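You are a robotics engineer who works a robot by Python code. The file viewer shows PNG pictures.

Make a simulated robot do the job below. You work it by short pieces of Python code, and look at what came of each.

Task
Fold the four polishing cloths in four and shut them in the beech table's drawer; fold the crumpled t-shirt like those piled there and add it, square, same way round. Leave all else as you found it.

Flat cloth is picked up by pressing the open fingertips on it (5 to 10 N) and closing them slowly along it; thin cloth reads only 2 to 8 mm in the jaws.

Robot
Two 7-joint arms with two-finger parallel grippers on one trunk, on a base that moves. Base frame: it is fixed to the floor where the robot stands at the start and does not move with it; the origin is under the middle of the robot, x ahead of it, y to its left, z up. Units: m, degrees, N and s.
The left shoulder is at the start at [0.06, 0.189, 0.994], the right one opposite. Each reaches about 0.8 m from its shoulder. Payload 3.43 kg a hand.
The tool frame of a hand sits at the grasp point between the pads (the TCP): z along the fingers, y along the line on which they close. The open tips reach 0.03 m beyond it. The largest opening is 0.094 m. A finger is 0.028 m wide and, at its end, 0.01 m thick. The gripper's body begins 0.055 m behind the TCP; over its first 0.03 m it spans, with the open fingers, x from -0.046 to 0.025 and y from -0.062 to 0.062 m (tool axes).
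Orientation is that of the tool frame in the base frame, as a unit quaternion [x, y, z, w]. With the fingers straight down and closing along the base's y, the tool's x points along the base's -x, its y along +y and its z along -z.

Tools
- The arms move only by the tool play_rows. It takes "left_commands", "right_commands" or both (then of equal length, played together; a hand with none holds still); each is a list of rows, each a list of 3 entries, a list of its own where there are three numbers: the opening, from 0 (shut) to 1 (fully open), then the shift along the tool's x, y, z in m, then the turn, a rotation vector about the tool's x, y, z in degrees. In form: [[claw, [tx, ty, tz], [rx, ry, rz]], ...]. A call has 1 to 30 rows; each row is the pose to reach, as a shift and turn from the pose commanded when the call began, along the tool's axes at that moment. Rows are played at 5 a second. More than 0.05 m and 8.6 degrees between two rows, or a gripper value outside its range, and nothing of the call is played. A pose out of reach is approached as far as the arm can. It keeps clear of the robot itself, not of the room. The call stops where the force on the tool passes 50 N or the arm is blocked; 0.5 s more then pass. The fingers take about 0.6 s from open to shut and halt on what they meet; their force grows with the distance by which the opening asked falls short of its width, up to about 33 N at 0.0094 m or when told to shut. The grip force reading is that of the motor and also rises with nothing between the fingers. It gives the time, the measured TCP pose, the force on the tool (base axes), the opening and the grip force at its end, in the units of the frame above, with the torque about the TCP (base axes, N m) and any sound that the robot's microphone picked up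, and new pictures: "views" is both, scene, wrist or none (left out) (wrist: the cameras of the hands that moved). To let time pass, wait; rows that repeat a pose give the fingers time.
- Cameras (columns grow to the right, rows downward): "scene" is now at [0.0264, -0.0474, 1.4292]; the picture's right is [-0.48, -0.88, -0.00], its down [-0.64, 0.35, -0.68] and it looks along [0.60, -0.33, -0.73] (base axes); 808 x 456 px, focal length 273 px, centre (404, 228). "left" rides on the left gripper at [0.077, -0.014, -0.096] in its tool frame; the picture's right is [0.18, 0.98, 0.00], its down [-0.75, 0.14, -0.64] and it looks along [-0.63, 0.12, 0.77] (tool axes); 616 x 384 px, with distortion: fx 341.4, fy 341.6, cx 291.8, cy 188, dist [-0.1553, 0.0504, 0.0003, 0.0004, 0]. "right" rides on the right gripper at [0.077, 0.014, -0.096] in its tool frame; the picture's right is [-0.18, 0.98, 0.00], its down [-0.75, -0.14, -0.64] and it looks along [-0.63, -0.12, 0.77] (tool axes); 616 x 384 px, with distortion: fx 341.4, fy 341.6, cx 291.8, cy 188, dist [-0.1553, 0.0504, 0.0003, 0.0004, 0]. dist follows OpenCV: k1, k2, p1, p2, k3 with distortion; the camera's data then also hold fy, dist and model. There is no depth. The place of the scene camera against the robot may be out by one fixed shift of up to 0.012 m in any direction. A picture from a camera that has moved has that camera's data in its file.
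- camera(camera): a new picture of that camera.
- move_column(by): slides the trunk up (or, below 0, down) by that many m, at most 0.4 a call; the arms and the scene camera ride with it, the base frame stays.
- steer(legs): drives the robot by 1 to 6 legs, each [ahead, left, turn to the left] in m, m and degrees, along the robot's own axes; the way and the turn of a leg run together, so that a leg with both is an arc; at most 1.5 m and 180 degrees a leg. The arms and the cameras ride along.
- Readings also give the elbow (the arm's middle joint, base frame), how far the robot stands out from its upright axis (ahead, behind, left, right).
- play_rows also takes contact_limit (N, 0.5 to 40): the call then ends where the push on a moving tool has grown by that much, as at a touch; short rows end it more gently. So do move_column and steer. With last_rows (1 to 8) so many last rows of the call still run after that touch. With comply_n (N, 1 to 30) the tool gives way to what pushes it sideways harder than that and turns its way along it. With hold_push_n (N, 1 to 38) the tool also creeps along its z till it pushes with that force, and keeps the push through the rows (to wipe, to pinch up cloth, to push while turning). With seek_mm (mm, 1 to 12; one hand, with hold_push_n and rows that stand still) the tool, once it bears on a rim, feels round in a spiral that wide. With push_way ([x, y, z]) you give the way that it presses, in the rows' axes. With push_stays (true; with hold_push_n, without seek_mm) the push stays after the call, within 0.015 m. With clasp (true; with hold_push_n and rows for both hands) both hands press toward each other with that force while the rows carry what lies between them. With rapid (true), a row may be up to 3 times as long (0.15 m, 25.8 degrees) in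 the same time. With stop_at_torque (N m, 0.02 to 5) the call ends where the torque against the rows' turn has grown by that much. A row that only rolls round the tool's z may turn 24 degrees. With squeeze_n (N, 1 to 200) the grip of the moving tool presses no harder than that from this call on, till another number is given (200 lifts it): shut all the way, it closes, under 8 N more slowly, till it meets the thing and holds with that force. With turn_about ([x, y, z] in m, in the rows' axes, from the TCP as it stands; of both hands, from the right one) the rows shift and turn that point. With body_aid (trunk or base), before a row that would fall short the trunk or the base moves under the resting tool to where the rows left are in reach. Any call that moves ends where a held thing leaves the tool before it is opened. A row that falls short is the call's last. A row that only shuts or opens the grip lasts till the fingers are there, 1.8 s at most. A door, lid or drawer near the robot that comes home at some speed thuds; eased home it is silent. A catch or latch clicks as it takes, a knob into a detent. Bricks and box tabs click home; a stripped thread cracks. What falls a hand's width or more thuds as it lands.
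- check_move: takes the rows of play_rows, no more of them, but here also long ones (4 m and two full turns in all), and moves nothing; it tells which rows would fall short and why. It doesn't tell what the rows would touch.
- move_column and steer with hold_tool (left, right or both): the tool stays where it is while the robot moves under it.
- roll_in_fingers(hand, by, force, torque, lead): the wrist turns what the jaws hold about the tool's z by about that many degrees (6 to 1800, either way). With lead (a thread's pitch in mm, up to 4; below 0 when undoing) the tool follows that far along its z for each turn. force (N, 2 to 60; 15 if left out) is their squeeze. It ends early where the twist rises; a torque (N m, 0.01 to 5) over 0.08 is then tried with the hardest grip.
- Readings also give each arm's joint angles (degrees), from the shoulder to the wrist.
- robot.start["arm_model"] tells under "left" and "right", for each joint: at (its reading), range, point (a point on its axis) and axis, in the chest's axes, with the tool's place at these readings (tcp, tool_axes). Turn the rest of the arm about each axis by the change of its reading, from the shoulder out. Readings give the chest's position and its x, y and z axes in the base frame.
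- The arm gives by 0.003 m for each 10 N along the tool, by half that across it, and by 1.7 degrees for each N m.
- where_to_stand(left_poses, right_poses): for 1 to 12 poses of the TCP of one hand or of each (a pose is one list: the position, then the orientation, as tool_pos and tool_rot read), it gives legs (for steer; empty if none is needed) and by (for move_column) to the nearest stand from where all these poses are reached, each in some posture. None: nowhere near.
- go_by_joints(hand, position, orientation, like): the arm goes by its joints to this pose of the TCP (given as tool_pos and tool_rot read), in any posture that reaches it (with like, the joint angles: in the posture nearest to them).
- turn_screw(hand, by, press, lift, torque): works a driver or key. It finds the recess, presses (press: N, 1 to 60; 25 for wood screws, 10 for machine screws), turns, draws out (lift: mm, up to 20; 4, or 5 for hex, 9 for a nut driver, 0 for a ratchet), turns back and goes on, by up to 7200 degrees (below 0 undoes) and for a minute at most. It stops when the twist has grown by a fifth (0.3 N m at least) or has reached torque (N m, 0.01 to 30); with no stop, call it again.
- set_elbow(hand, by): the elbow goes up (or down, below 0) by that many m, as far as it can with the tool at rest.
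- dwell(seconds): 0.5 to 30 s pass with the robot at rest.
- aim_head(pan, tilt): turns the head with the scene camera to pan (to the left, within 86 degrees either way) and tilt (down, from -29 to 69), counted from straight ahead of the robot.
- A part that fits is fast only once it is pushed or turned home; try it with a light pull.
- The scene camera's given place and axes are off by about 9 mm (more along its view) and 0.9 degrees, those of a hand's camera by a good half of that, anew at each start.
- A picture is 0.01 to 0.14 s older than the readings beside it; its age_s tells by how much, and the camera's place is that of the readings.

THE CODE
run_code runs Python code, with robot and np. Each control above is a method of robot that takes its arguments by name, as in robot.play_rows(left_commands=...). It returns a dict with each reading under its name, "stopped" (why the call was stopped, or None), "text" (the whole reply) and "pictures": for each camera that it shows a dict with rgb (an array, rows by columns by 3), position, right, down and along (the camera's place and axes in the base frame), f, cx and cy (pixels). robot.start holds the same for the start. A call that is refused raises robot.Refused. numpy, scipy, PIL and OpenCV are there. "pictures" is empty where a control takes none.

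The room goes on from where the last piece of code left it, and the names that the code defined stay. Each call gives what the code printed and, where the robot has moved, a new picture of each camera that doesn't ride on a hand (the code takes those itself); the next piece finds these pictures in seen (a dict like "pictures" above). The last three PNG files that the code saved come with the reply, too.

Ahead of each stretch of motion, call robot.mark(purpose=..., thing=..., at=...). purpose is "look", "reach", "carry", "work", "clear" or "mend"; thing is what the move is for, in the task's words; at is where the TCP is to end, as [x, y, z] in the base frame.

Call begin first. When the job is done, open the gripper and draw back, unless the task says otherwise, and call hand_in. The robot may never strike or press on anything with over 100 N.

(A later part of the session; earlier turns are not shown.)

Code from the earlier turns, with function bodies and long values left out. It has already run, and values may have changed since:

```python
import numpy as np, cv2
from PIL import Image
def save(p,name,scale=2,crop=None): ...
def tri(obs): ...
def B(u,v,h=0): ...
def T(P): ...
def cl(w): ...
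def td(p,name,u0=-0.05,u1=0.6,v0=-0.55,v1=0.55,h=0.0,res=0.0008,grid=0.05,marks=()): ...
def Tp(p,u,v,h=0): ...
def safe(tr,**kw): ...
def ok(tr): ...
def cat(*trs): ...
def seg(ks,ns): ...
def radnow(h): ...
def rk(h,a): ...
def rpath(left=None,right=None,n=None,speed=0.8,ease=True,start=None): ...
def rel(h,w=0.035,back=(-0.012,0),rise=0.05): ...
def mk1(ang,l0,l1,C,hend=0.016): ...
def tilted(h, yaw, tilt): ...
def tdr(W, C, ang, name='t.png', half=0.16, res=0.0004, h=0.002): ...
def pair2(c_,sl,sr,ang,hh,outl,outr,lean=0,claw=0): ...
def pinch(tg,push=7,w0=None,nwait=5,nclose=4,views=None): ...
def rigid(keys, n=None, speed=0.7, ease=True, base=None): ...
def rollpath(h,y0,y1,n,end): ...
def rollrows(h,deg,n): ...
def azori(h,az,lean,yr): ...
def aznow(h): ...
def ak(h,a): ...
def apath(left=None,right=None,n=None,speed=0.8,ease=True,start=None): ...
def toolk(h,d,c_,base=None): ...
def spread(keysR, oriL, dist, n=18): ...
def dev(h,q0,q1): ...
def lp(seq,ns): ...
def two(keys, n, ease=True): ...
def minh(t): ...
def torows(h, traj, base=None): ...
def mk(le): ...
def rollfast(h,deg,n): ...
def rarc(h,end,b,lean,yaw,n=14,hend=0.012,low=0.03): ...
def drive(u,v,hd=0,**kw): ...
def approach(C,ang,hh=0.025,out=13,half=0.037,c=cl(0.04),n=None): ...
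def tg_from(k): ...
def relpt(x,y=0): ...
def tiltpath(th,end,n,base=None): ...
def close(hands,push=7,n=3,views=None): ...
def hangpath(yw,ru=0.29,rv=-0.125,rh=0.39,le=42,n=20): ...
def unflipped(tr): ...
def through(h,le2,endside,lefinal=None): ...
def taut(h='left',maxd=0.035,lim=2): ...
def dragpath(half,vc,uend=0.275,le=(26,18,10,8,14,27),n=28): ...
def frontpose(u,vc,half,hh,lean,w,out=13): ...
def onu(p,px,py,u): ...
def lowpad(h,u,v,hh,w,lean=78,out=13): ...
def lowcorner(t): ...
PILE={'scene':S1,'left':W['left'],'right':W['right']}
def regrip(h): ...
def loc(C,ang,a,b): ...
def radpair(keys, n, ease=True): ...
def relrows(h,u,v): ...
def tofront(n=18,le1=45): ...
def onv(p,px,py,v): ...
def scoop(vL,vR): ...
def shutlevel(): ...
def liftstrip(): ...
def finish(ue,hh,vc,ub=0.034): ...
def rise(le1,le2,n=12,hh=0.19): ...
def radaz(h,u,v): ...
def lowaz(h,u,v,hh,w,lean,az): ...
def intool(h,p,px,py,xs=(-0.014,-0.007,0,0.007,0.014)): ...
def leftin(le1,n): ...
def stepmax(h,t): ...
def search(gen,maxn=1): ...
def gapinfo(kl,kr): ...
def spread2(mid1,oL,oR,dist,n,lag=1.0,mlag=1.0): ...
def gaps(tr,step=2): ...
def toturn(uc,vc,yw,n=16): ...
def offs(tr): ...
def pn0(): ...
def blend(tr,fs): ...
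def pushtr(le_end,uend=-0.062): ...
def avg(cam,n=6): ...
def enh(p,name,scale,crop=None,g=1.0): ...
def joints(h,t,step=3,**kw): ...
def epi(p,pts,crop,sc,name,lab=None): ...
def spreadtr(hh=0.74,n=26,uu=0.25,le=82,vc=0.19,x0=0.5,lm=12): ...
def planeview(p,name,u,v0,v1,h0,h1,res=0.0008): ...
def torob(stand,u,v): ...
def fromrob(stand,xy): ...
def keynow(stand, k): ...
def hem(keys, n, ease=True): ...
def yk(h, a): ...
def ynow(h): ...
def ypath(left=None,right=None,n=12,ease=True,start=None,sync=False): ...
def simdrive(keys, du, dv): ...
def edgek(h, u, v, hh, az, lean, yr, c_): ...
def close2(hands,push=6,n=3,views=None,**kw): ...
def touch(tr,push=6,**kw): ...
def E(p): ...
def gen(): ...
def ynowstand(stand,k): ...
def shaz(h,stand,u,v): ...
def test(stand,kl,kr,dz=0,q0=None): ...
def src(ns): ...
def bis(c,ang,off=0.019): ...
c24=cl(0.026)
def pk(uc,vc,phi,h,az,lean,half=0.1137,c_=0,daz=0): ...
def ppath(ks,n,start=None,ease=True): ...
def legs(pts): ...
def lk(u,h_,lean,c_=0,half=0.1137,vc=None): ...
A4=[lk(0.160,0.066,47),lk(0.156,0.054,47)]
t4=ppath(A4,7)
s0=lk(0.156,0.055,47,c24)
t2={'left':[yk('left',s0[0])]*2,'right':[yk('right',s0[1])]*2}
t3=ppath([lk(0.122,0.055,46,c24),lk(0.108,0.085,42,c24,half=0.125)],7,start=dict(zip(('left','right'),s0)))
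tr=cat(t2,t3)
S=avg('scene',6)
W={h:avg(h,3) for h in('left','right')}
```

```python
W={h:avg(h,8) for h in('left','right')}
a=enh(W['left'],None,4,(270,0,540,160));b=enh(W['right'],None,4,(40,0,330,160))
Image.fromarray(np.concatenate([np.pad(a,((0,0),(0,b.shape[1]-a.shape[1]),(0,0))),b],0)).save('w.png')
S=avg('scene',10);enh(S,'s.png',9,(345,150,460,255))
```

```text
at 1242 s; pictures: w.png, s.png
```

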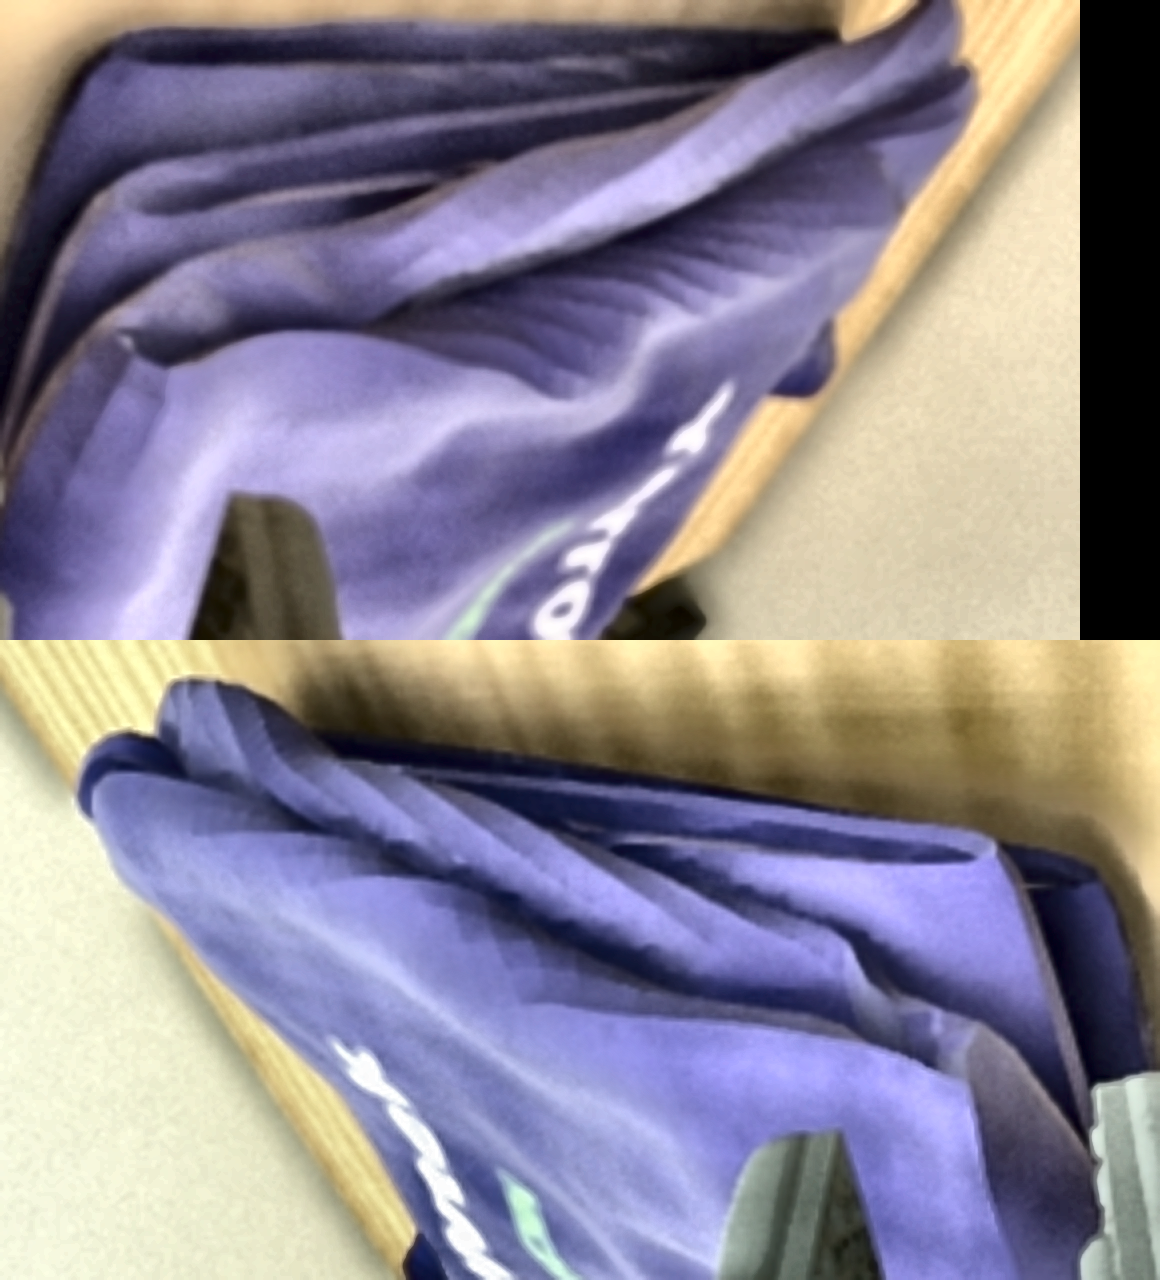

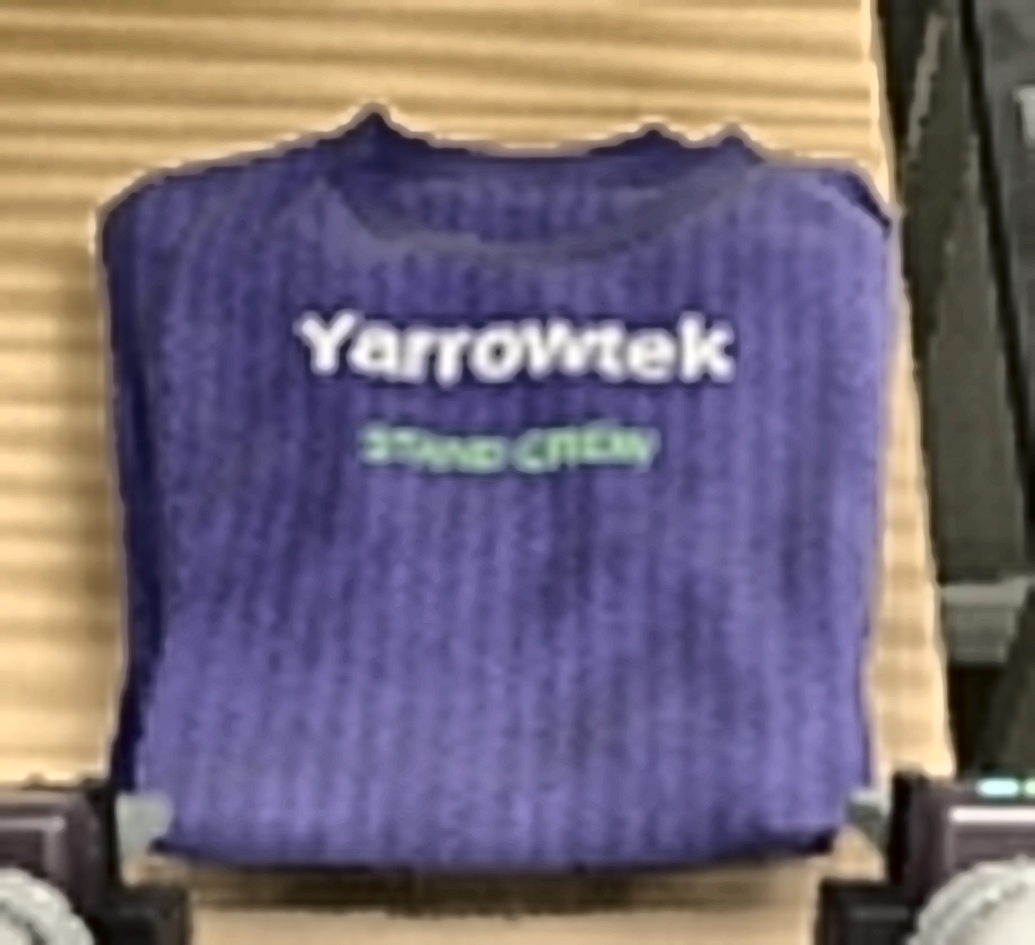

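```python
for nm,ob in dict(Lhem=[(S,356.1,174.5),(W['left'],506,1.5)],Lchest=[(S,359.5,170.5),(W['left'],513,20)],Rhem=[(S,444.2,174.7),(W['right'],87.5,10.5)],Rchest=[(S,440,169.5),(W['right'],62,30)],
   Y=[(S,345+305/9,150+318/9),(W['left'],270+727/4,385/4)],k=[(S,345+725/9,150+322/9),(W['right'],40+335/4,(1043-640)/4)]).items():
    X,e=tri(ob);print(nm,T(X),e)
td(E(S),'t.png',0.08,0.52,-0.80,-0.38,0.045,0.0005)
```

```text
Lhem [ 0.426  -0.4237  0.0429] [array([0.2, 0.1]), array([ 0.9, -0.5])]
Lchest [ 0.433  -0.437   0.0573] [array([0., 0.]), array([0.1, 0. ])]
Rhem [ 0.4288 -0.7491  0.033 ] [array([-1.3,  0.7]), array([-5. , -3.5])]
Rchest [ 0.4324 -0.7369  0.0624] [array([ 0.5, -0.2]), array([1.8, 1.2])]
Y [ 0.354  -0.5118  0.067 ] [array([-0.2, -0.2]), array([-1.1,  0.5])]
k [ 0.3443 -0.6751  0.072 ] [array([-0.4,  0.3]), array([-1.8, -0.9])]
at 1242 s; pictures: t.png
```

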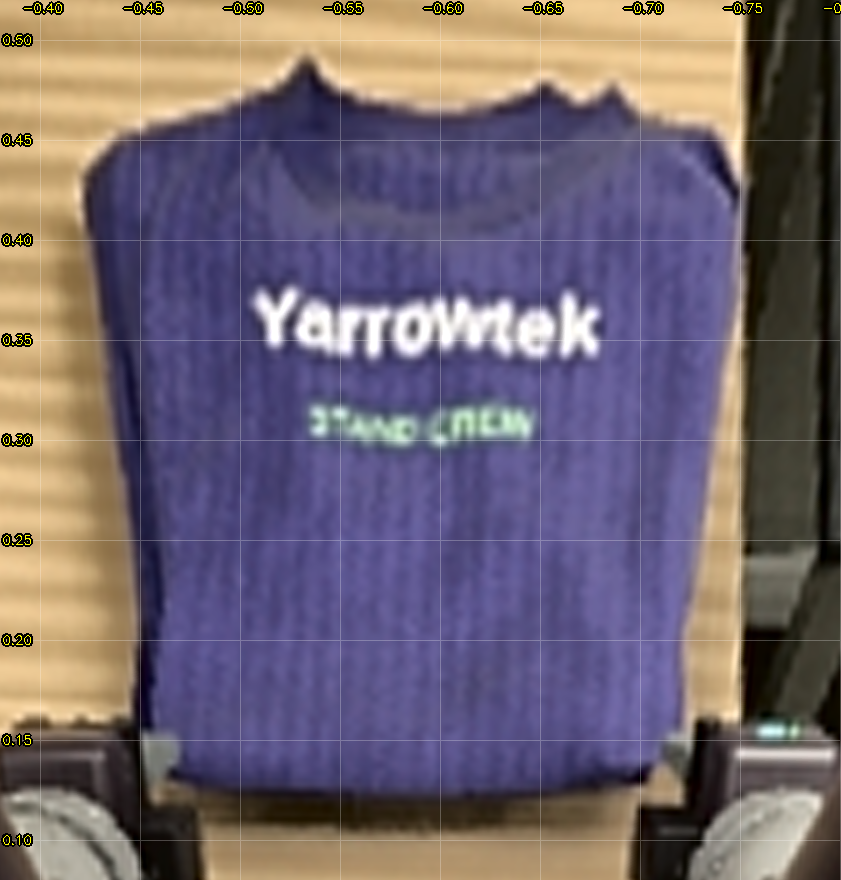

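```python
X,e=tri([(S,449.5,123),(PILE['scene'],454,89.5),(W['left'],668/1.5,230/1.5)]);print('dark far-left corner',T(X),e)
X,e=tri([(S,458.5,159.5),(PILE['scene'],925/2,239/2)]);print('grey cloth corner',T(X),e)
print(np.round(ynow('left'),3),np.round(ynow('right'),3))
def tk(u,off,h_,az,lean,c_=0,vl=-0.455,vr=-0.726):
    return [u,vl+off,h_,-az,lean,-az,c_],[u,vr-off,h_,az,lean,az,c_]
for az,le in[(45,45),(40,50),(35,50),(45,55)]:
    ks=[tk(0.16,0.045,0.115,25,44,0.1),tk(0.32,0.065,0.10,az,le),tk(0.405,0.062,0.06,az,le),tk(0.412,0.058,0.032,az,le)]
    t1=ppath(ks,16)
    t2=ppath([tk(0.412,0.03,0.036,az,le),tk(0.412,0.0,0.045,az,le)],6,start=dict(zip(('left','right'),ks[-1])))
    tt=cat(t1,t2);print(az,le,ok(tt)[1][:200],stepmax('left',tt['left']),minh(tt['left']),minh(tt['right']))
    print([x[1] for x in joints('left',tt['left'],3)])
```

```text
dark far-left corner [ 0.7613 -0.8065  0.0132] [array([-0.5, -0.6]), array([-0.5, -0.6]), array([-2.9,  0.9])]
grey cloth corner [ 0.5283 -0.8228  0.0164] [array([ 0.1, -0. ]), array([-0.1, -0. ])]
[  0.108  -0.464   0.085 -11.62   42.045   0.051   0.259] [ 0.107 -0.715  0.085 10.326 41.987  0.224  0.259]
45 45 every row is in reach 0.6375400591706749 [0.048 0.024] [0.048 0.024]
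[[-6, -1, 83, 98, -6, -42, -80], [7, 2, 77, 96, -29, -39, -83], [15, 17, 63, 88, -57, -36, -74], [16, 41, 40, 72, -88, -37, -51], [15, 65, 22, 53, -106, -39, -30], [13, 86, 8, 37, -115, -41, -16], [10, 83, 11, 40, -112, -38, -18], [7, 79, 13, 43, -109, -36, -18], [7, 79, 13, 43, -109, -36, -18]]
40 50 every row is in reach 0.6338868984446305 [0.039 0.024] [0.039 0.024]
[[-6, -1, 83, 98, -6, -43, -80], [7, 2, 77, 96, -29, -39, -83], [15, 16, 65, 87, -54, -37, -76], [17, 39, 46, 71, -77, -39, -59], [15, 62, 28, 54, -91, -39, -41], [13, 81, 15, 41, -99, -38, -29], [10, 78, 18, 43, -95, -36, -31], [7, 75, 20, 45, -91, -34, -33], [7, 75, 20, 45, -91, -34, -33]]
35 50 every row is in reach 0.6315288799754366 [0.039 0.024] [0.039 0.024]
[[-6, -1, 83, 98, -6, -43, -80], [7, 2, 77, 96, -29, -39, -83], [14, 15, 66, 87, -51, -37, -77], [16, 37, 49, 72, -70, -37, -61], [14, 59, 32, 56, -82, -35, -45], [12, 77, 19, 44, -90, -34, -34], [9, 74, 22, 45, -86, -32, -36], [6, 71, 25, 46, -82, -30, -37], [6, 71, 25, 46, -83, -30, -37]]
45 55 every row is in reach 0.6357683683168197 [0.03  0.023] [0.03  0.023]
[[-6, -1, 83, 98, -6, -43, -80], [7, 2, 77, 96, -29, -39, -83], [16, 17, 65, 86, -56, -39, -76], [19, 42, 47, 68, -80, -45, -60], [17, 66, 28, 49, -93, -46, -43], [16, 88, 13, 34, -100, -46, -31], [12, 83, 17, 37, -96, -44, -34], [9, 79, 20, 39, -92, -41, -35], [9, 79, 20, 39, -92, -41, -35]]
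at 1242 s; pictures: scene
```

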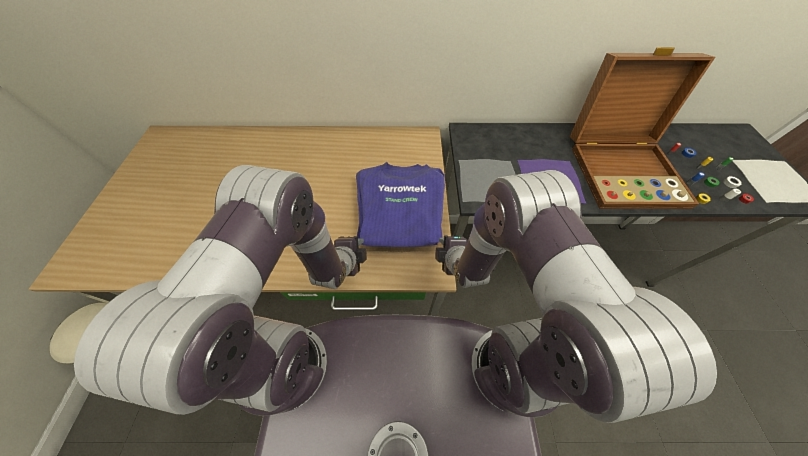

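```python
def tk(u,off,h_,az,lean,c_=0,vl=-0.452,vr=-0.722):
    return [u,vl+off,h_,-az,lean,-az,c_],[u,vr-off,h_,az,lean,az,c_]
az,le=42,45;c6=cl(0.004)
ks=[tk(0.16,0.045,0.115,25,44,0.1),tk(0.32,0.065,0.10,az,le,c6),tk(0.405,0.06,0.062,az,le,c6),tk(0.412,0.055,0.035,az,le,c6)]
robot.mark(purpose='reach',thing="folded t-shirt, far side edges",at=list(map(float,B(0.396,-0.383,0.056))))
t1=ppath(ks,15);r=safe(t1)
S=avg('scene',6);W={h:avg(h,4) for h in('left','right')}
save(np.concatenate([enh(W[h],None,1) for h in W],1),'w.png',1.5)
td(E(S),'t.png',0.08,0.56,-0.86,-0.32,0.045,0.0006)
```

```text
t=1246.3 stop=None 
 left p=[ 1.0103 -0.4471  0.859 ] F=[0.4, -0.5, 0.2] w=0.0023 g=0.1 q=[12.6, 80.8, 12.6, 41.9, -109.1, -36.9, -20.7]
 right p=[ 0.9759 -0.8552  0.8575] F=[-0.4, 0.5, 0.2] w=0.0026 g=0.1 q=[11.7, 83.4, 10.1, 40.2, -111.3, -37.6, -17.9] 
 base [0.3031, -0.5897, -5.2] chest [0.309, -0.5894, 1.1925] out [0.73, 0.26, 0.36, 0.35] left joints allow a turn about the tool's z of: [170.0, -190.0] right joints allow a turn about the tool's z of: [190.0, -170.0]
tips [ 0.412  -0.3969  0.0358] [ 0.4132 -0.7785  0.0342]
at 1246 s; pictures: scene, w.png, t.png
```

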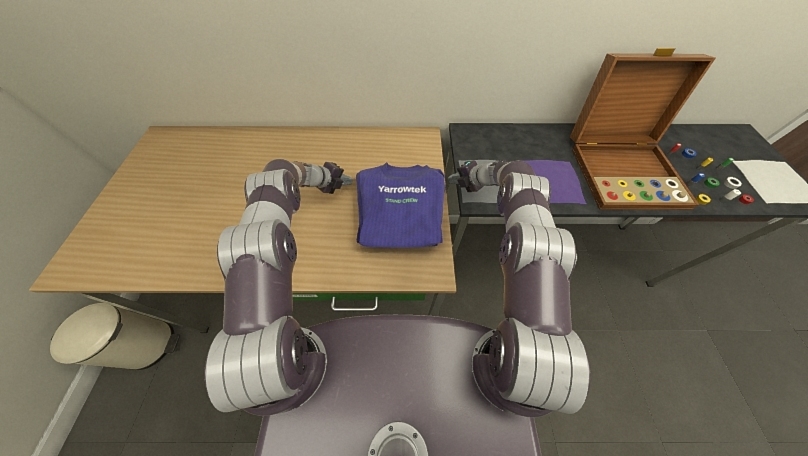

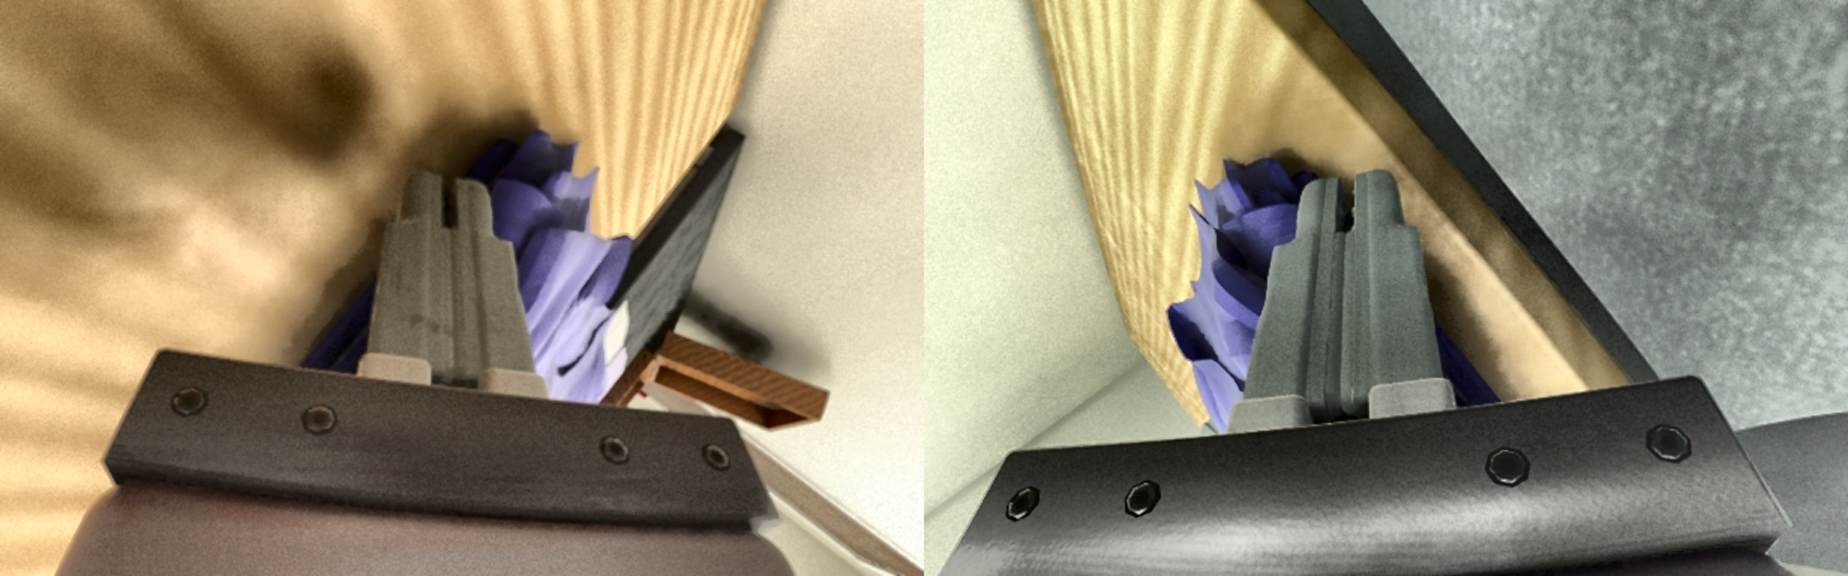

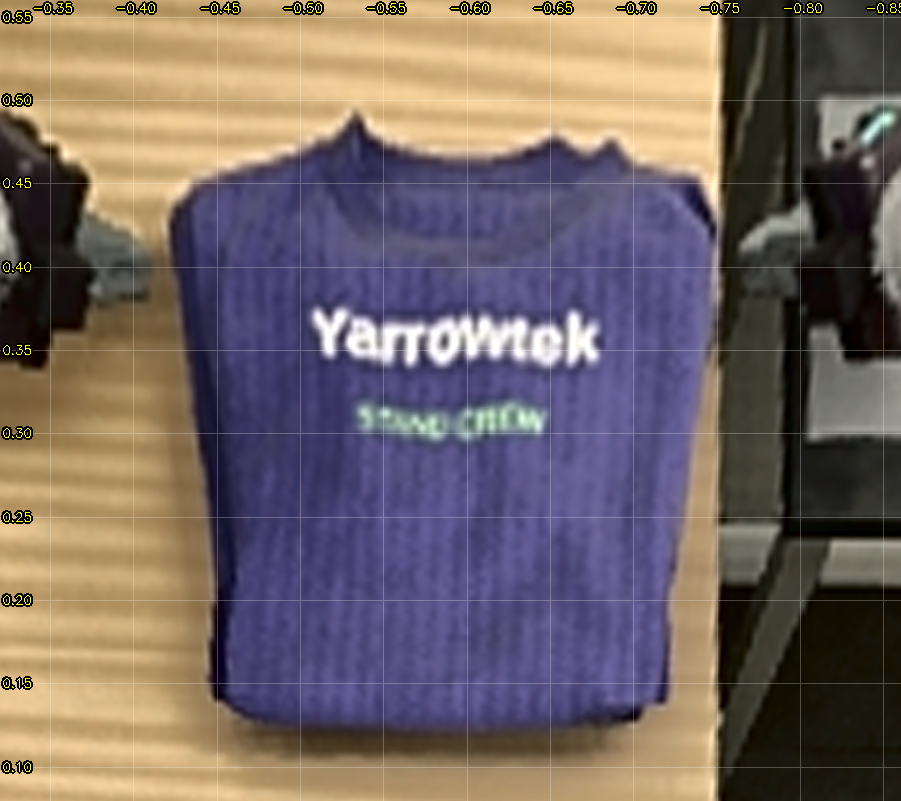

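```python
robot.mark(purpose='work',thing="folded t-shirt: tuck the side edges square with the pile",at=list(map(float,B(0.396,-0.438,0.064))))
t2=ppath([tk(0.412,0.028,0.037,az,le,c6),tk(0.412,0.012,0.043,az,le,c6),tk(0.412,-0.002,0.045,az,le,c6)],10)
r=safe(t2,contact_limit=5)
S=avg('scene',6);W={h:avg(h,4) for h in('left','right')}
save(np.concatenate([enh(W[h],None,1) for h in W],1),'w.png',1.5)
td(E(S),'t.png',0.08,0.56,-0.86,-0.32,0.045,0.0006)
```

```text
t=1248.9 stop=stopped in row 9 (left hand): the force on the tool changed by as much as was asked; the commanded pose now lies on the row's line, as far along as the tool got 
 left p=[ 1.0064 -0.4857  0.8666] F=[0.3, 0.3, 1.1] w=0.0023 g=0.0 q=[8.7, 77.4, 14.9, 44.5, -105.5, -34.6, -21.7]
 right p=[ 0.9782 -0.814   0.8663] F=[-0.4, -0.2, 1.0] w=0.0020 g=0.0 q=[7.5, 79.2, 13.0, 43.4, -107.7, -35.1, -19.2] 
 base [0.3031, -0.5897, -5.2] chest [0.3087, -0.5891, 1.1925] out [0.72, 0.26, 0.32, 0.31] left joints allow a turn about the tool's z of: [170.0, -190.0] right joints allow a turn about the tool's z of: [190.0, -170.0] stopped in row 9 (left hand): the force on the tool changed by as much as was asked; the commanded pose now lies on the row's line, as far along as the tool got
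tips [ 0.4113 -0.436   0.0435] [ 0.4117 -0.7368  0.0431]
at 1249 s; pictures: scene, w.png, t.png
```

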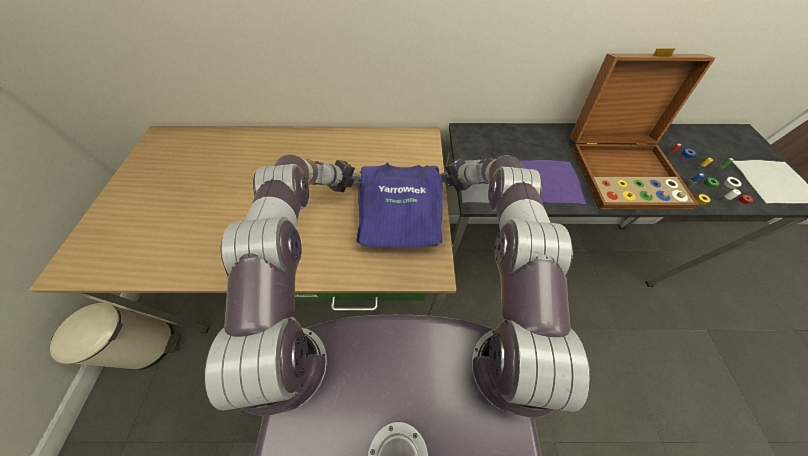

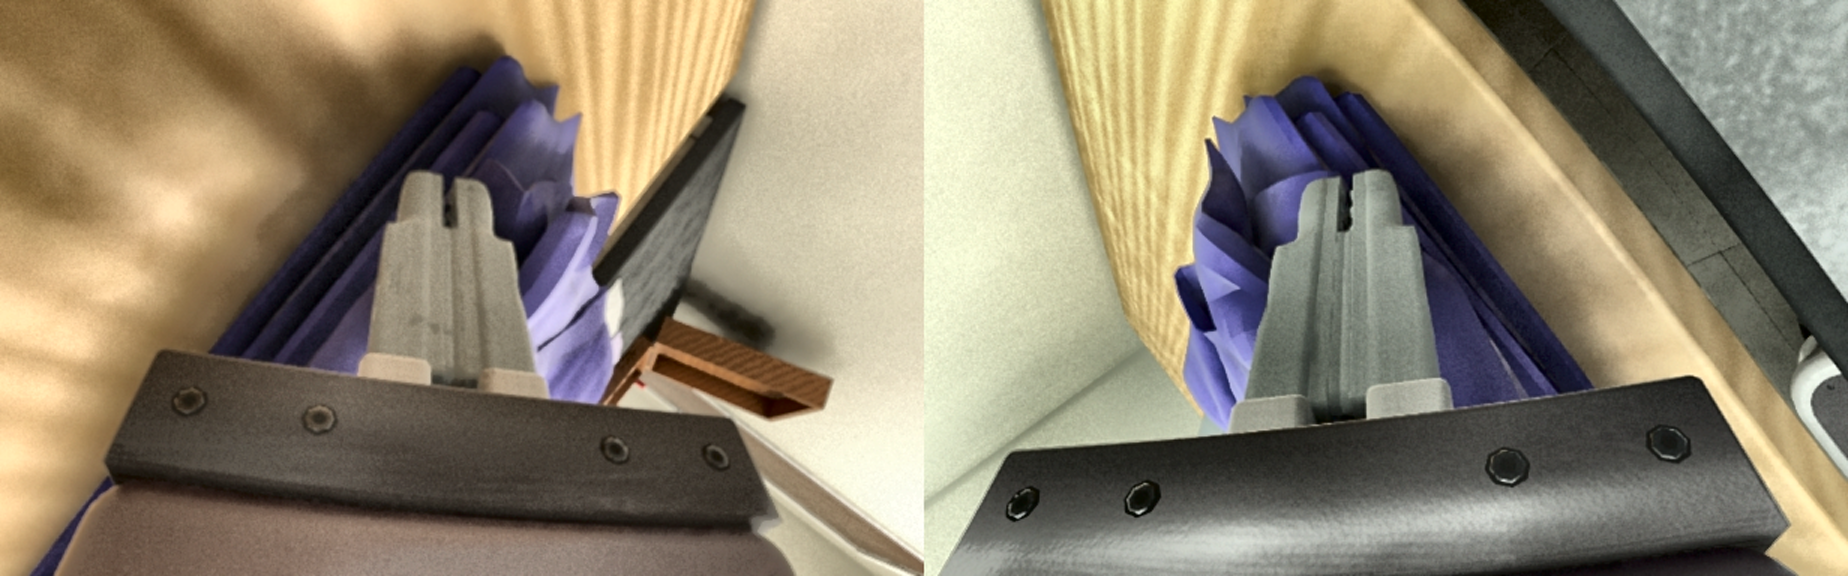

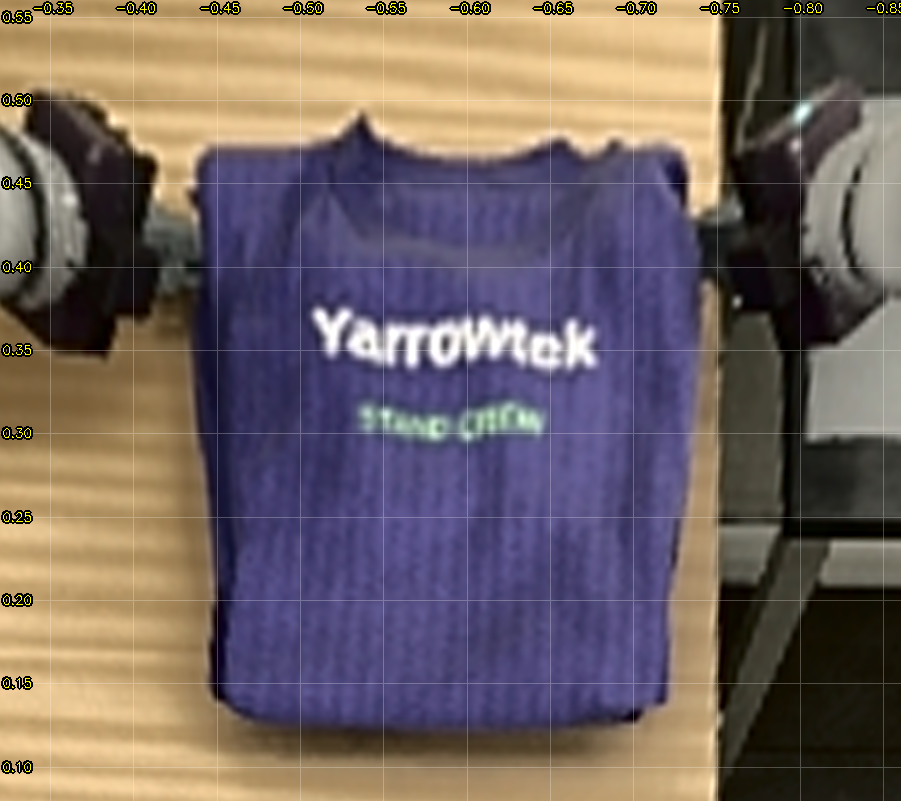

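```python
t2=ppath([tk(0.412,0.012,0.050,az,le,c6),tk(0.412,-0.010,0.052,az,le,c6)],6)
r=safe(t2,contact_limit=5)
S=avg('scene',6);W={h:avg(h,4) for h in('left','right')}
save(np.concatenate([enh(W[h],None,1) for h in W],1),'w.png',1.5)
td(E(S),'t.png',0.08,0.56,-0.86,-0.32,0.055,0.0006)
```

```text
t=1251.0 stop=None 
 left p=[ 1.0051 -0.512   0.8748] F=[0.7, 0.0, 0.0] w=0.0023 g=0.1 q=[5.6, 74.7, 16.2, 46.4, -103.8, -32.1, -21.5]
 right p=[ 0.9799 -0.7888  0.8751] F=[-0.5, 0.2, 0.4] w=0.0020 g=0.1 q=[4.7, 75.4, 15.7, 45.7, -103.6, -32.4, -21.2] 
 base [0.3031, -0.5897, -5.2] chest [0.3089, -0.5894, 1.1925] out [0.72, 0.26, 0.29, 0.28] left joints allow a turn about the tool's z of: [170.0, -190.0] right joints allow a turn about the tool's z of: [190.0, -170.0]
tips [ 0.4123 -0.4621  0.0515] [ 0.4115 -0.7117  0.052 ]
at 1255 s; pictures: scene, w.png, t.png
```

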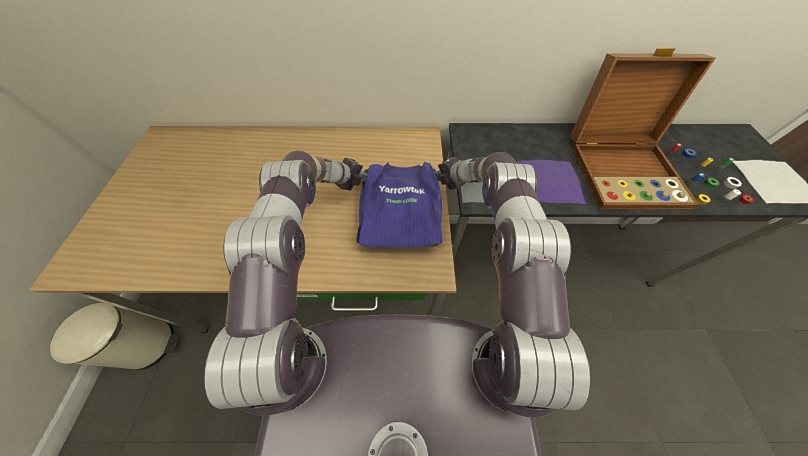

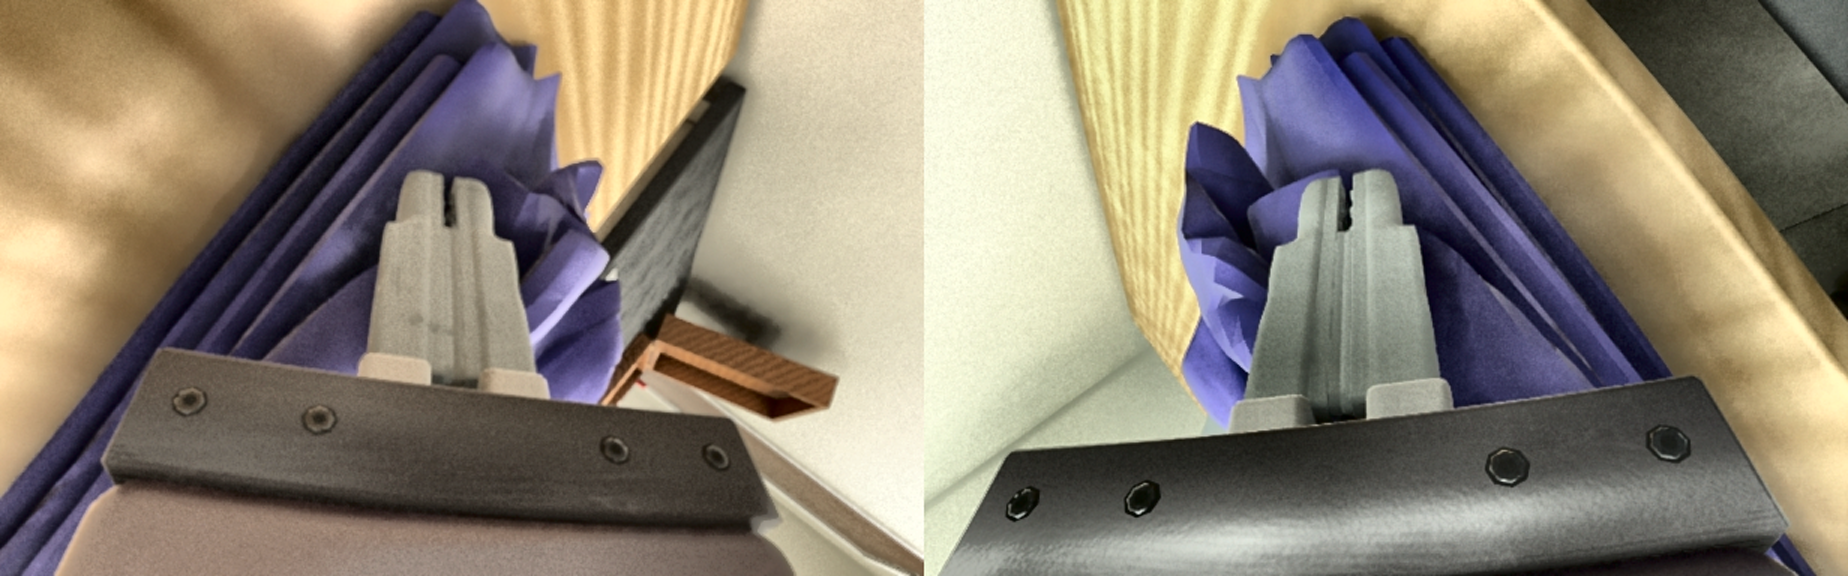

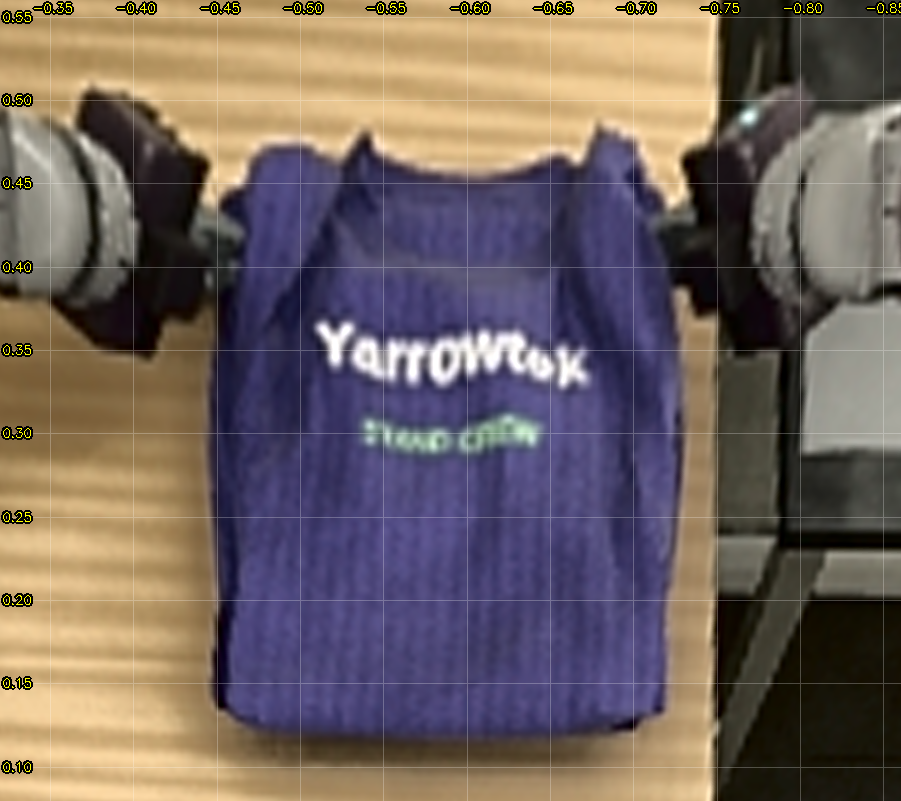

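```python
robot.mark(purpose='clear',thing="folded t-shirt on the pile",at=list(map(float,B(0.39,-0.38,0.085))))
t2=ppath([tk(0.412,0.035,0.050,az,le,c6),tk(0.408,0.06,0.065,az,le,c6)],7)
r=safe(t2)
S=avg('scene',8);W={h:avg(h,4) for h in('left','right')}
save(np.concatenate([enh(W[h],None,1) for h in W],1),'w.png',1.5)
td(E(S),'t.png',0.08,0.56,-0.86,-0.32,0.05,0.0006)
```

```text
t=1256.6 stop=None 
 left p=[ 1.0071 -0.4412  0.8876] F=[0.3, -0.6, -0.1] w=0.0023 g=0.0 q=[13.4, 74.8, 13.9, 46.8, -109.3, -37.8, -21.1]
 right p=[ 0.971  -0.8582  0.8882] F=[-0.4, 0.6, 0.2] w=0.0020 g=0.2 q=[12.2, 75.9, 12.8, 46.0, -110.3, -37.8, -20.0] 
 base [0.3031, -0.5897, -5.2] chest [0.3089, -0.5893, 1.1925] out [0.72, 0.26, 0.36, 0.35] left joints allow a turn about the tool's z of: [170.0, -190.0] right joints allow a turn about the tool's z of: [190.0, -170.0]
tips [ 0.4082 -0.3915  0.0644] [ 0.4086 -0.7818  0.065 ]
at 1257 s; pictures: scene, w.png, t.png
```

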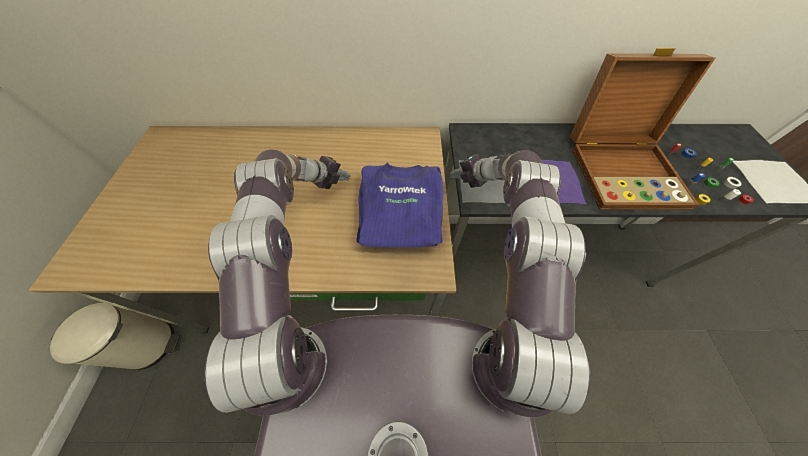

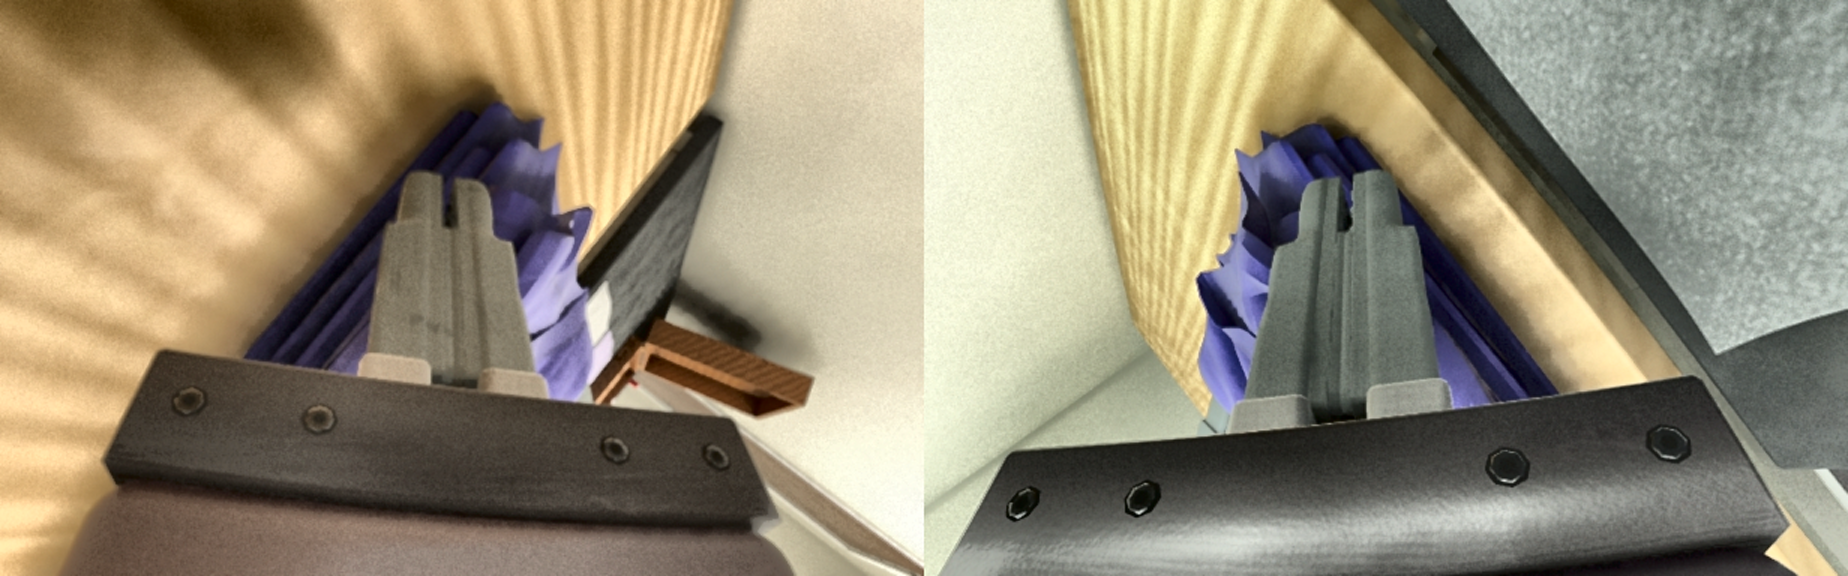

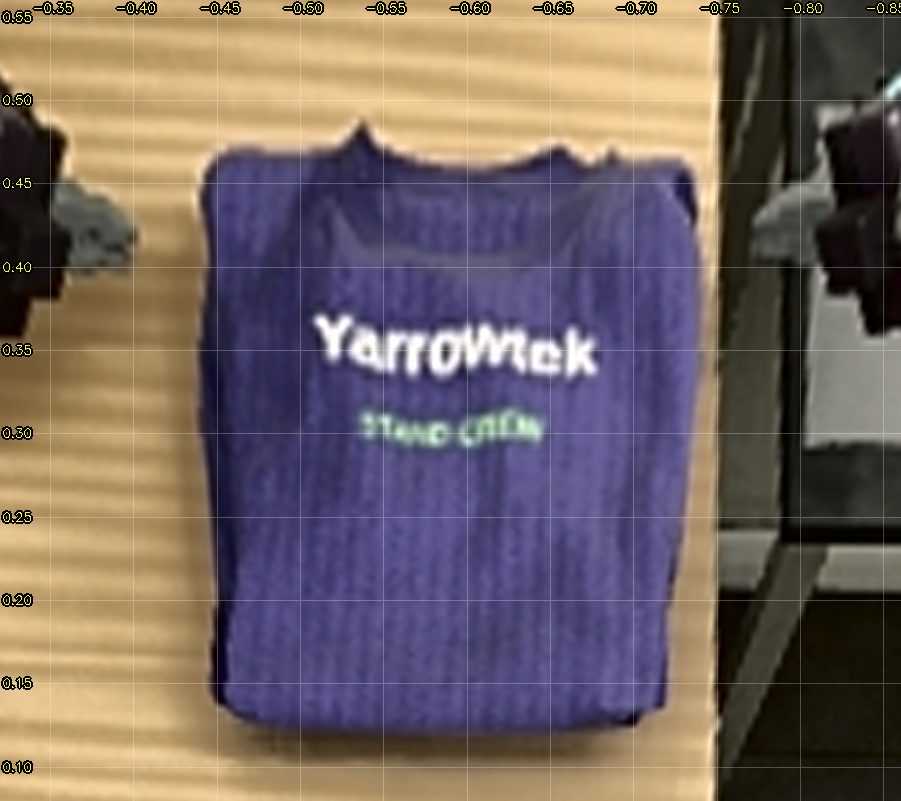

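```python
a=enh(W['left'],None,5,(270,50,440,280));b=enh(W['right'],None,5,(150,50,320,280))
Image.fromarray(np.concatenate([a,b],1)).save('w.png')
enh(S,'s.png',9,(345,150,460,255))
```

```text
at 1257 s; pictures: w.png, s.png
```

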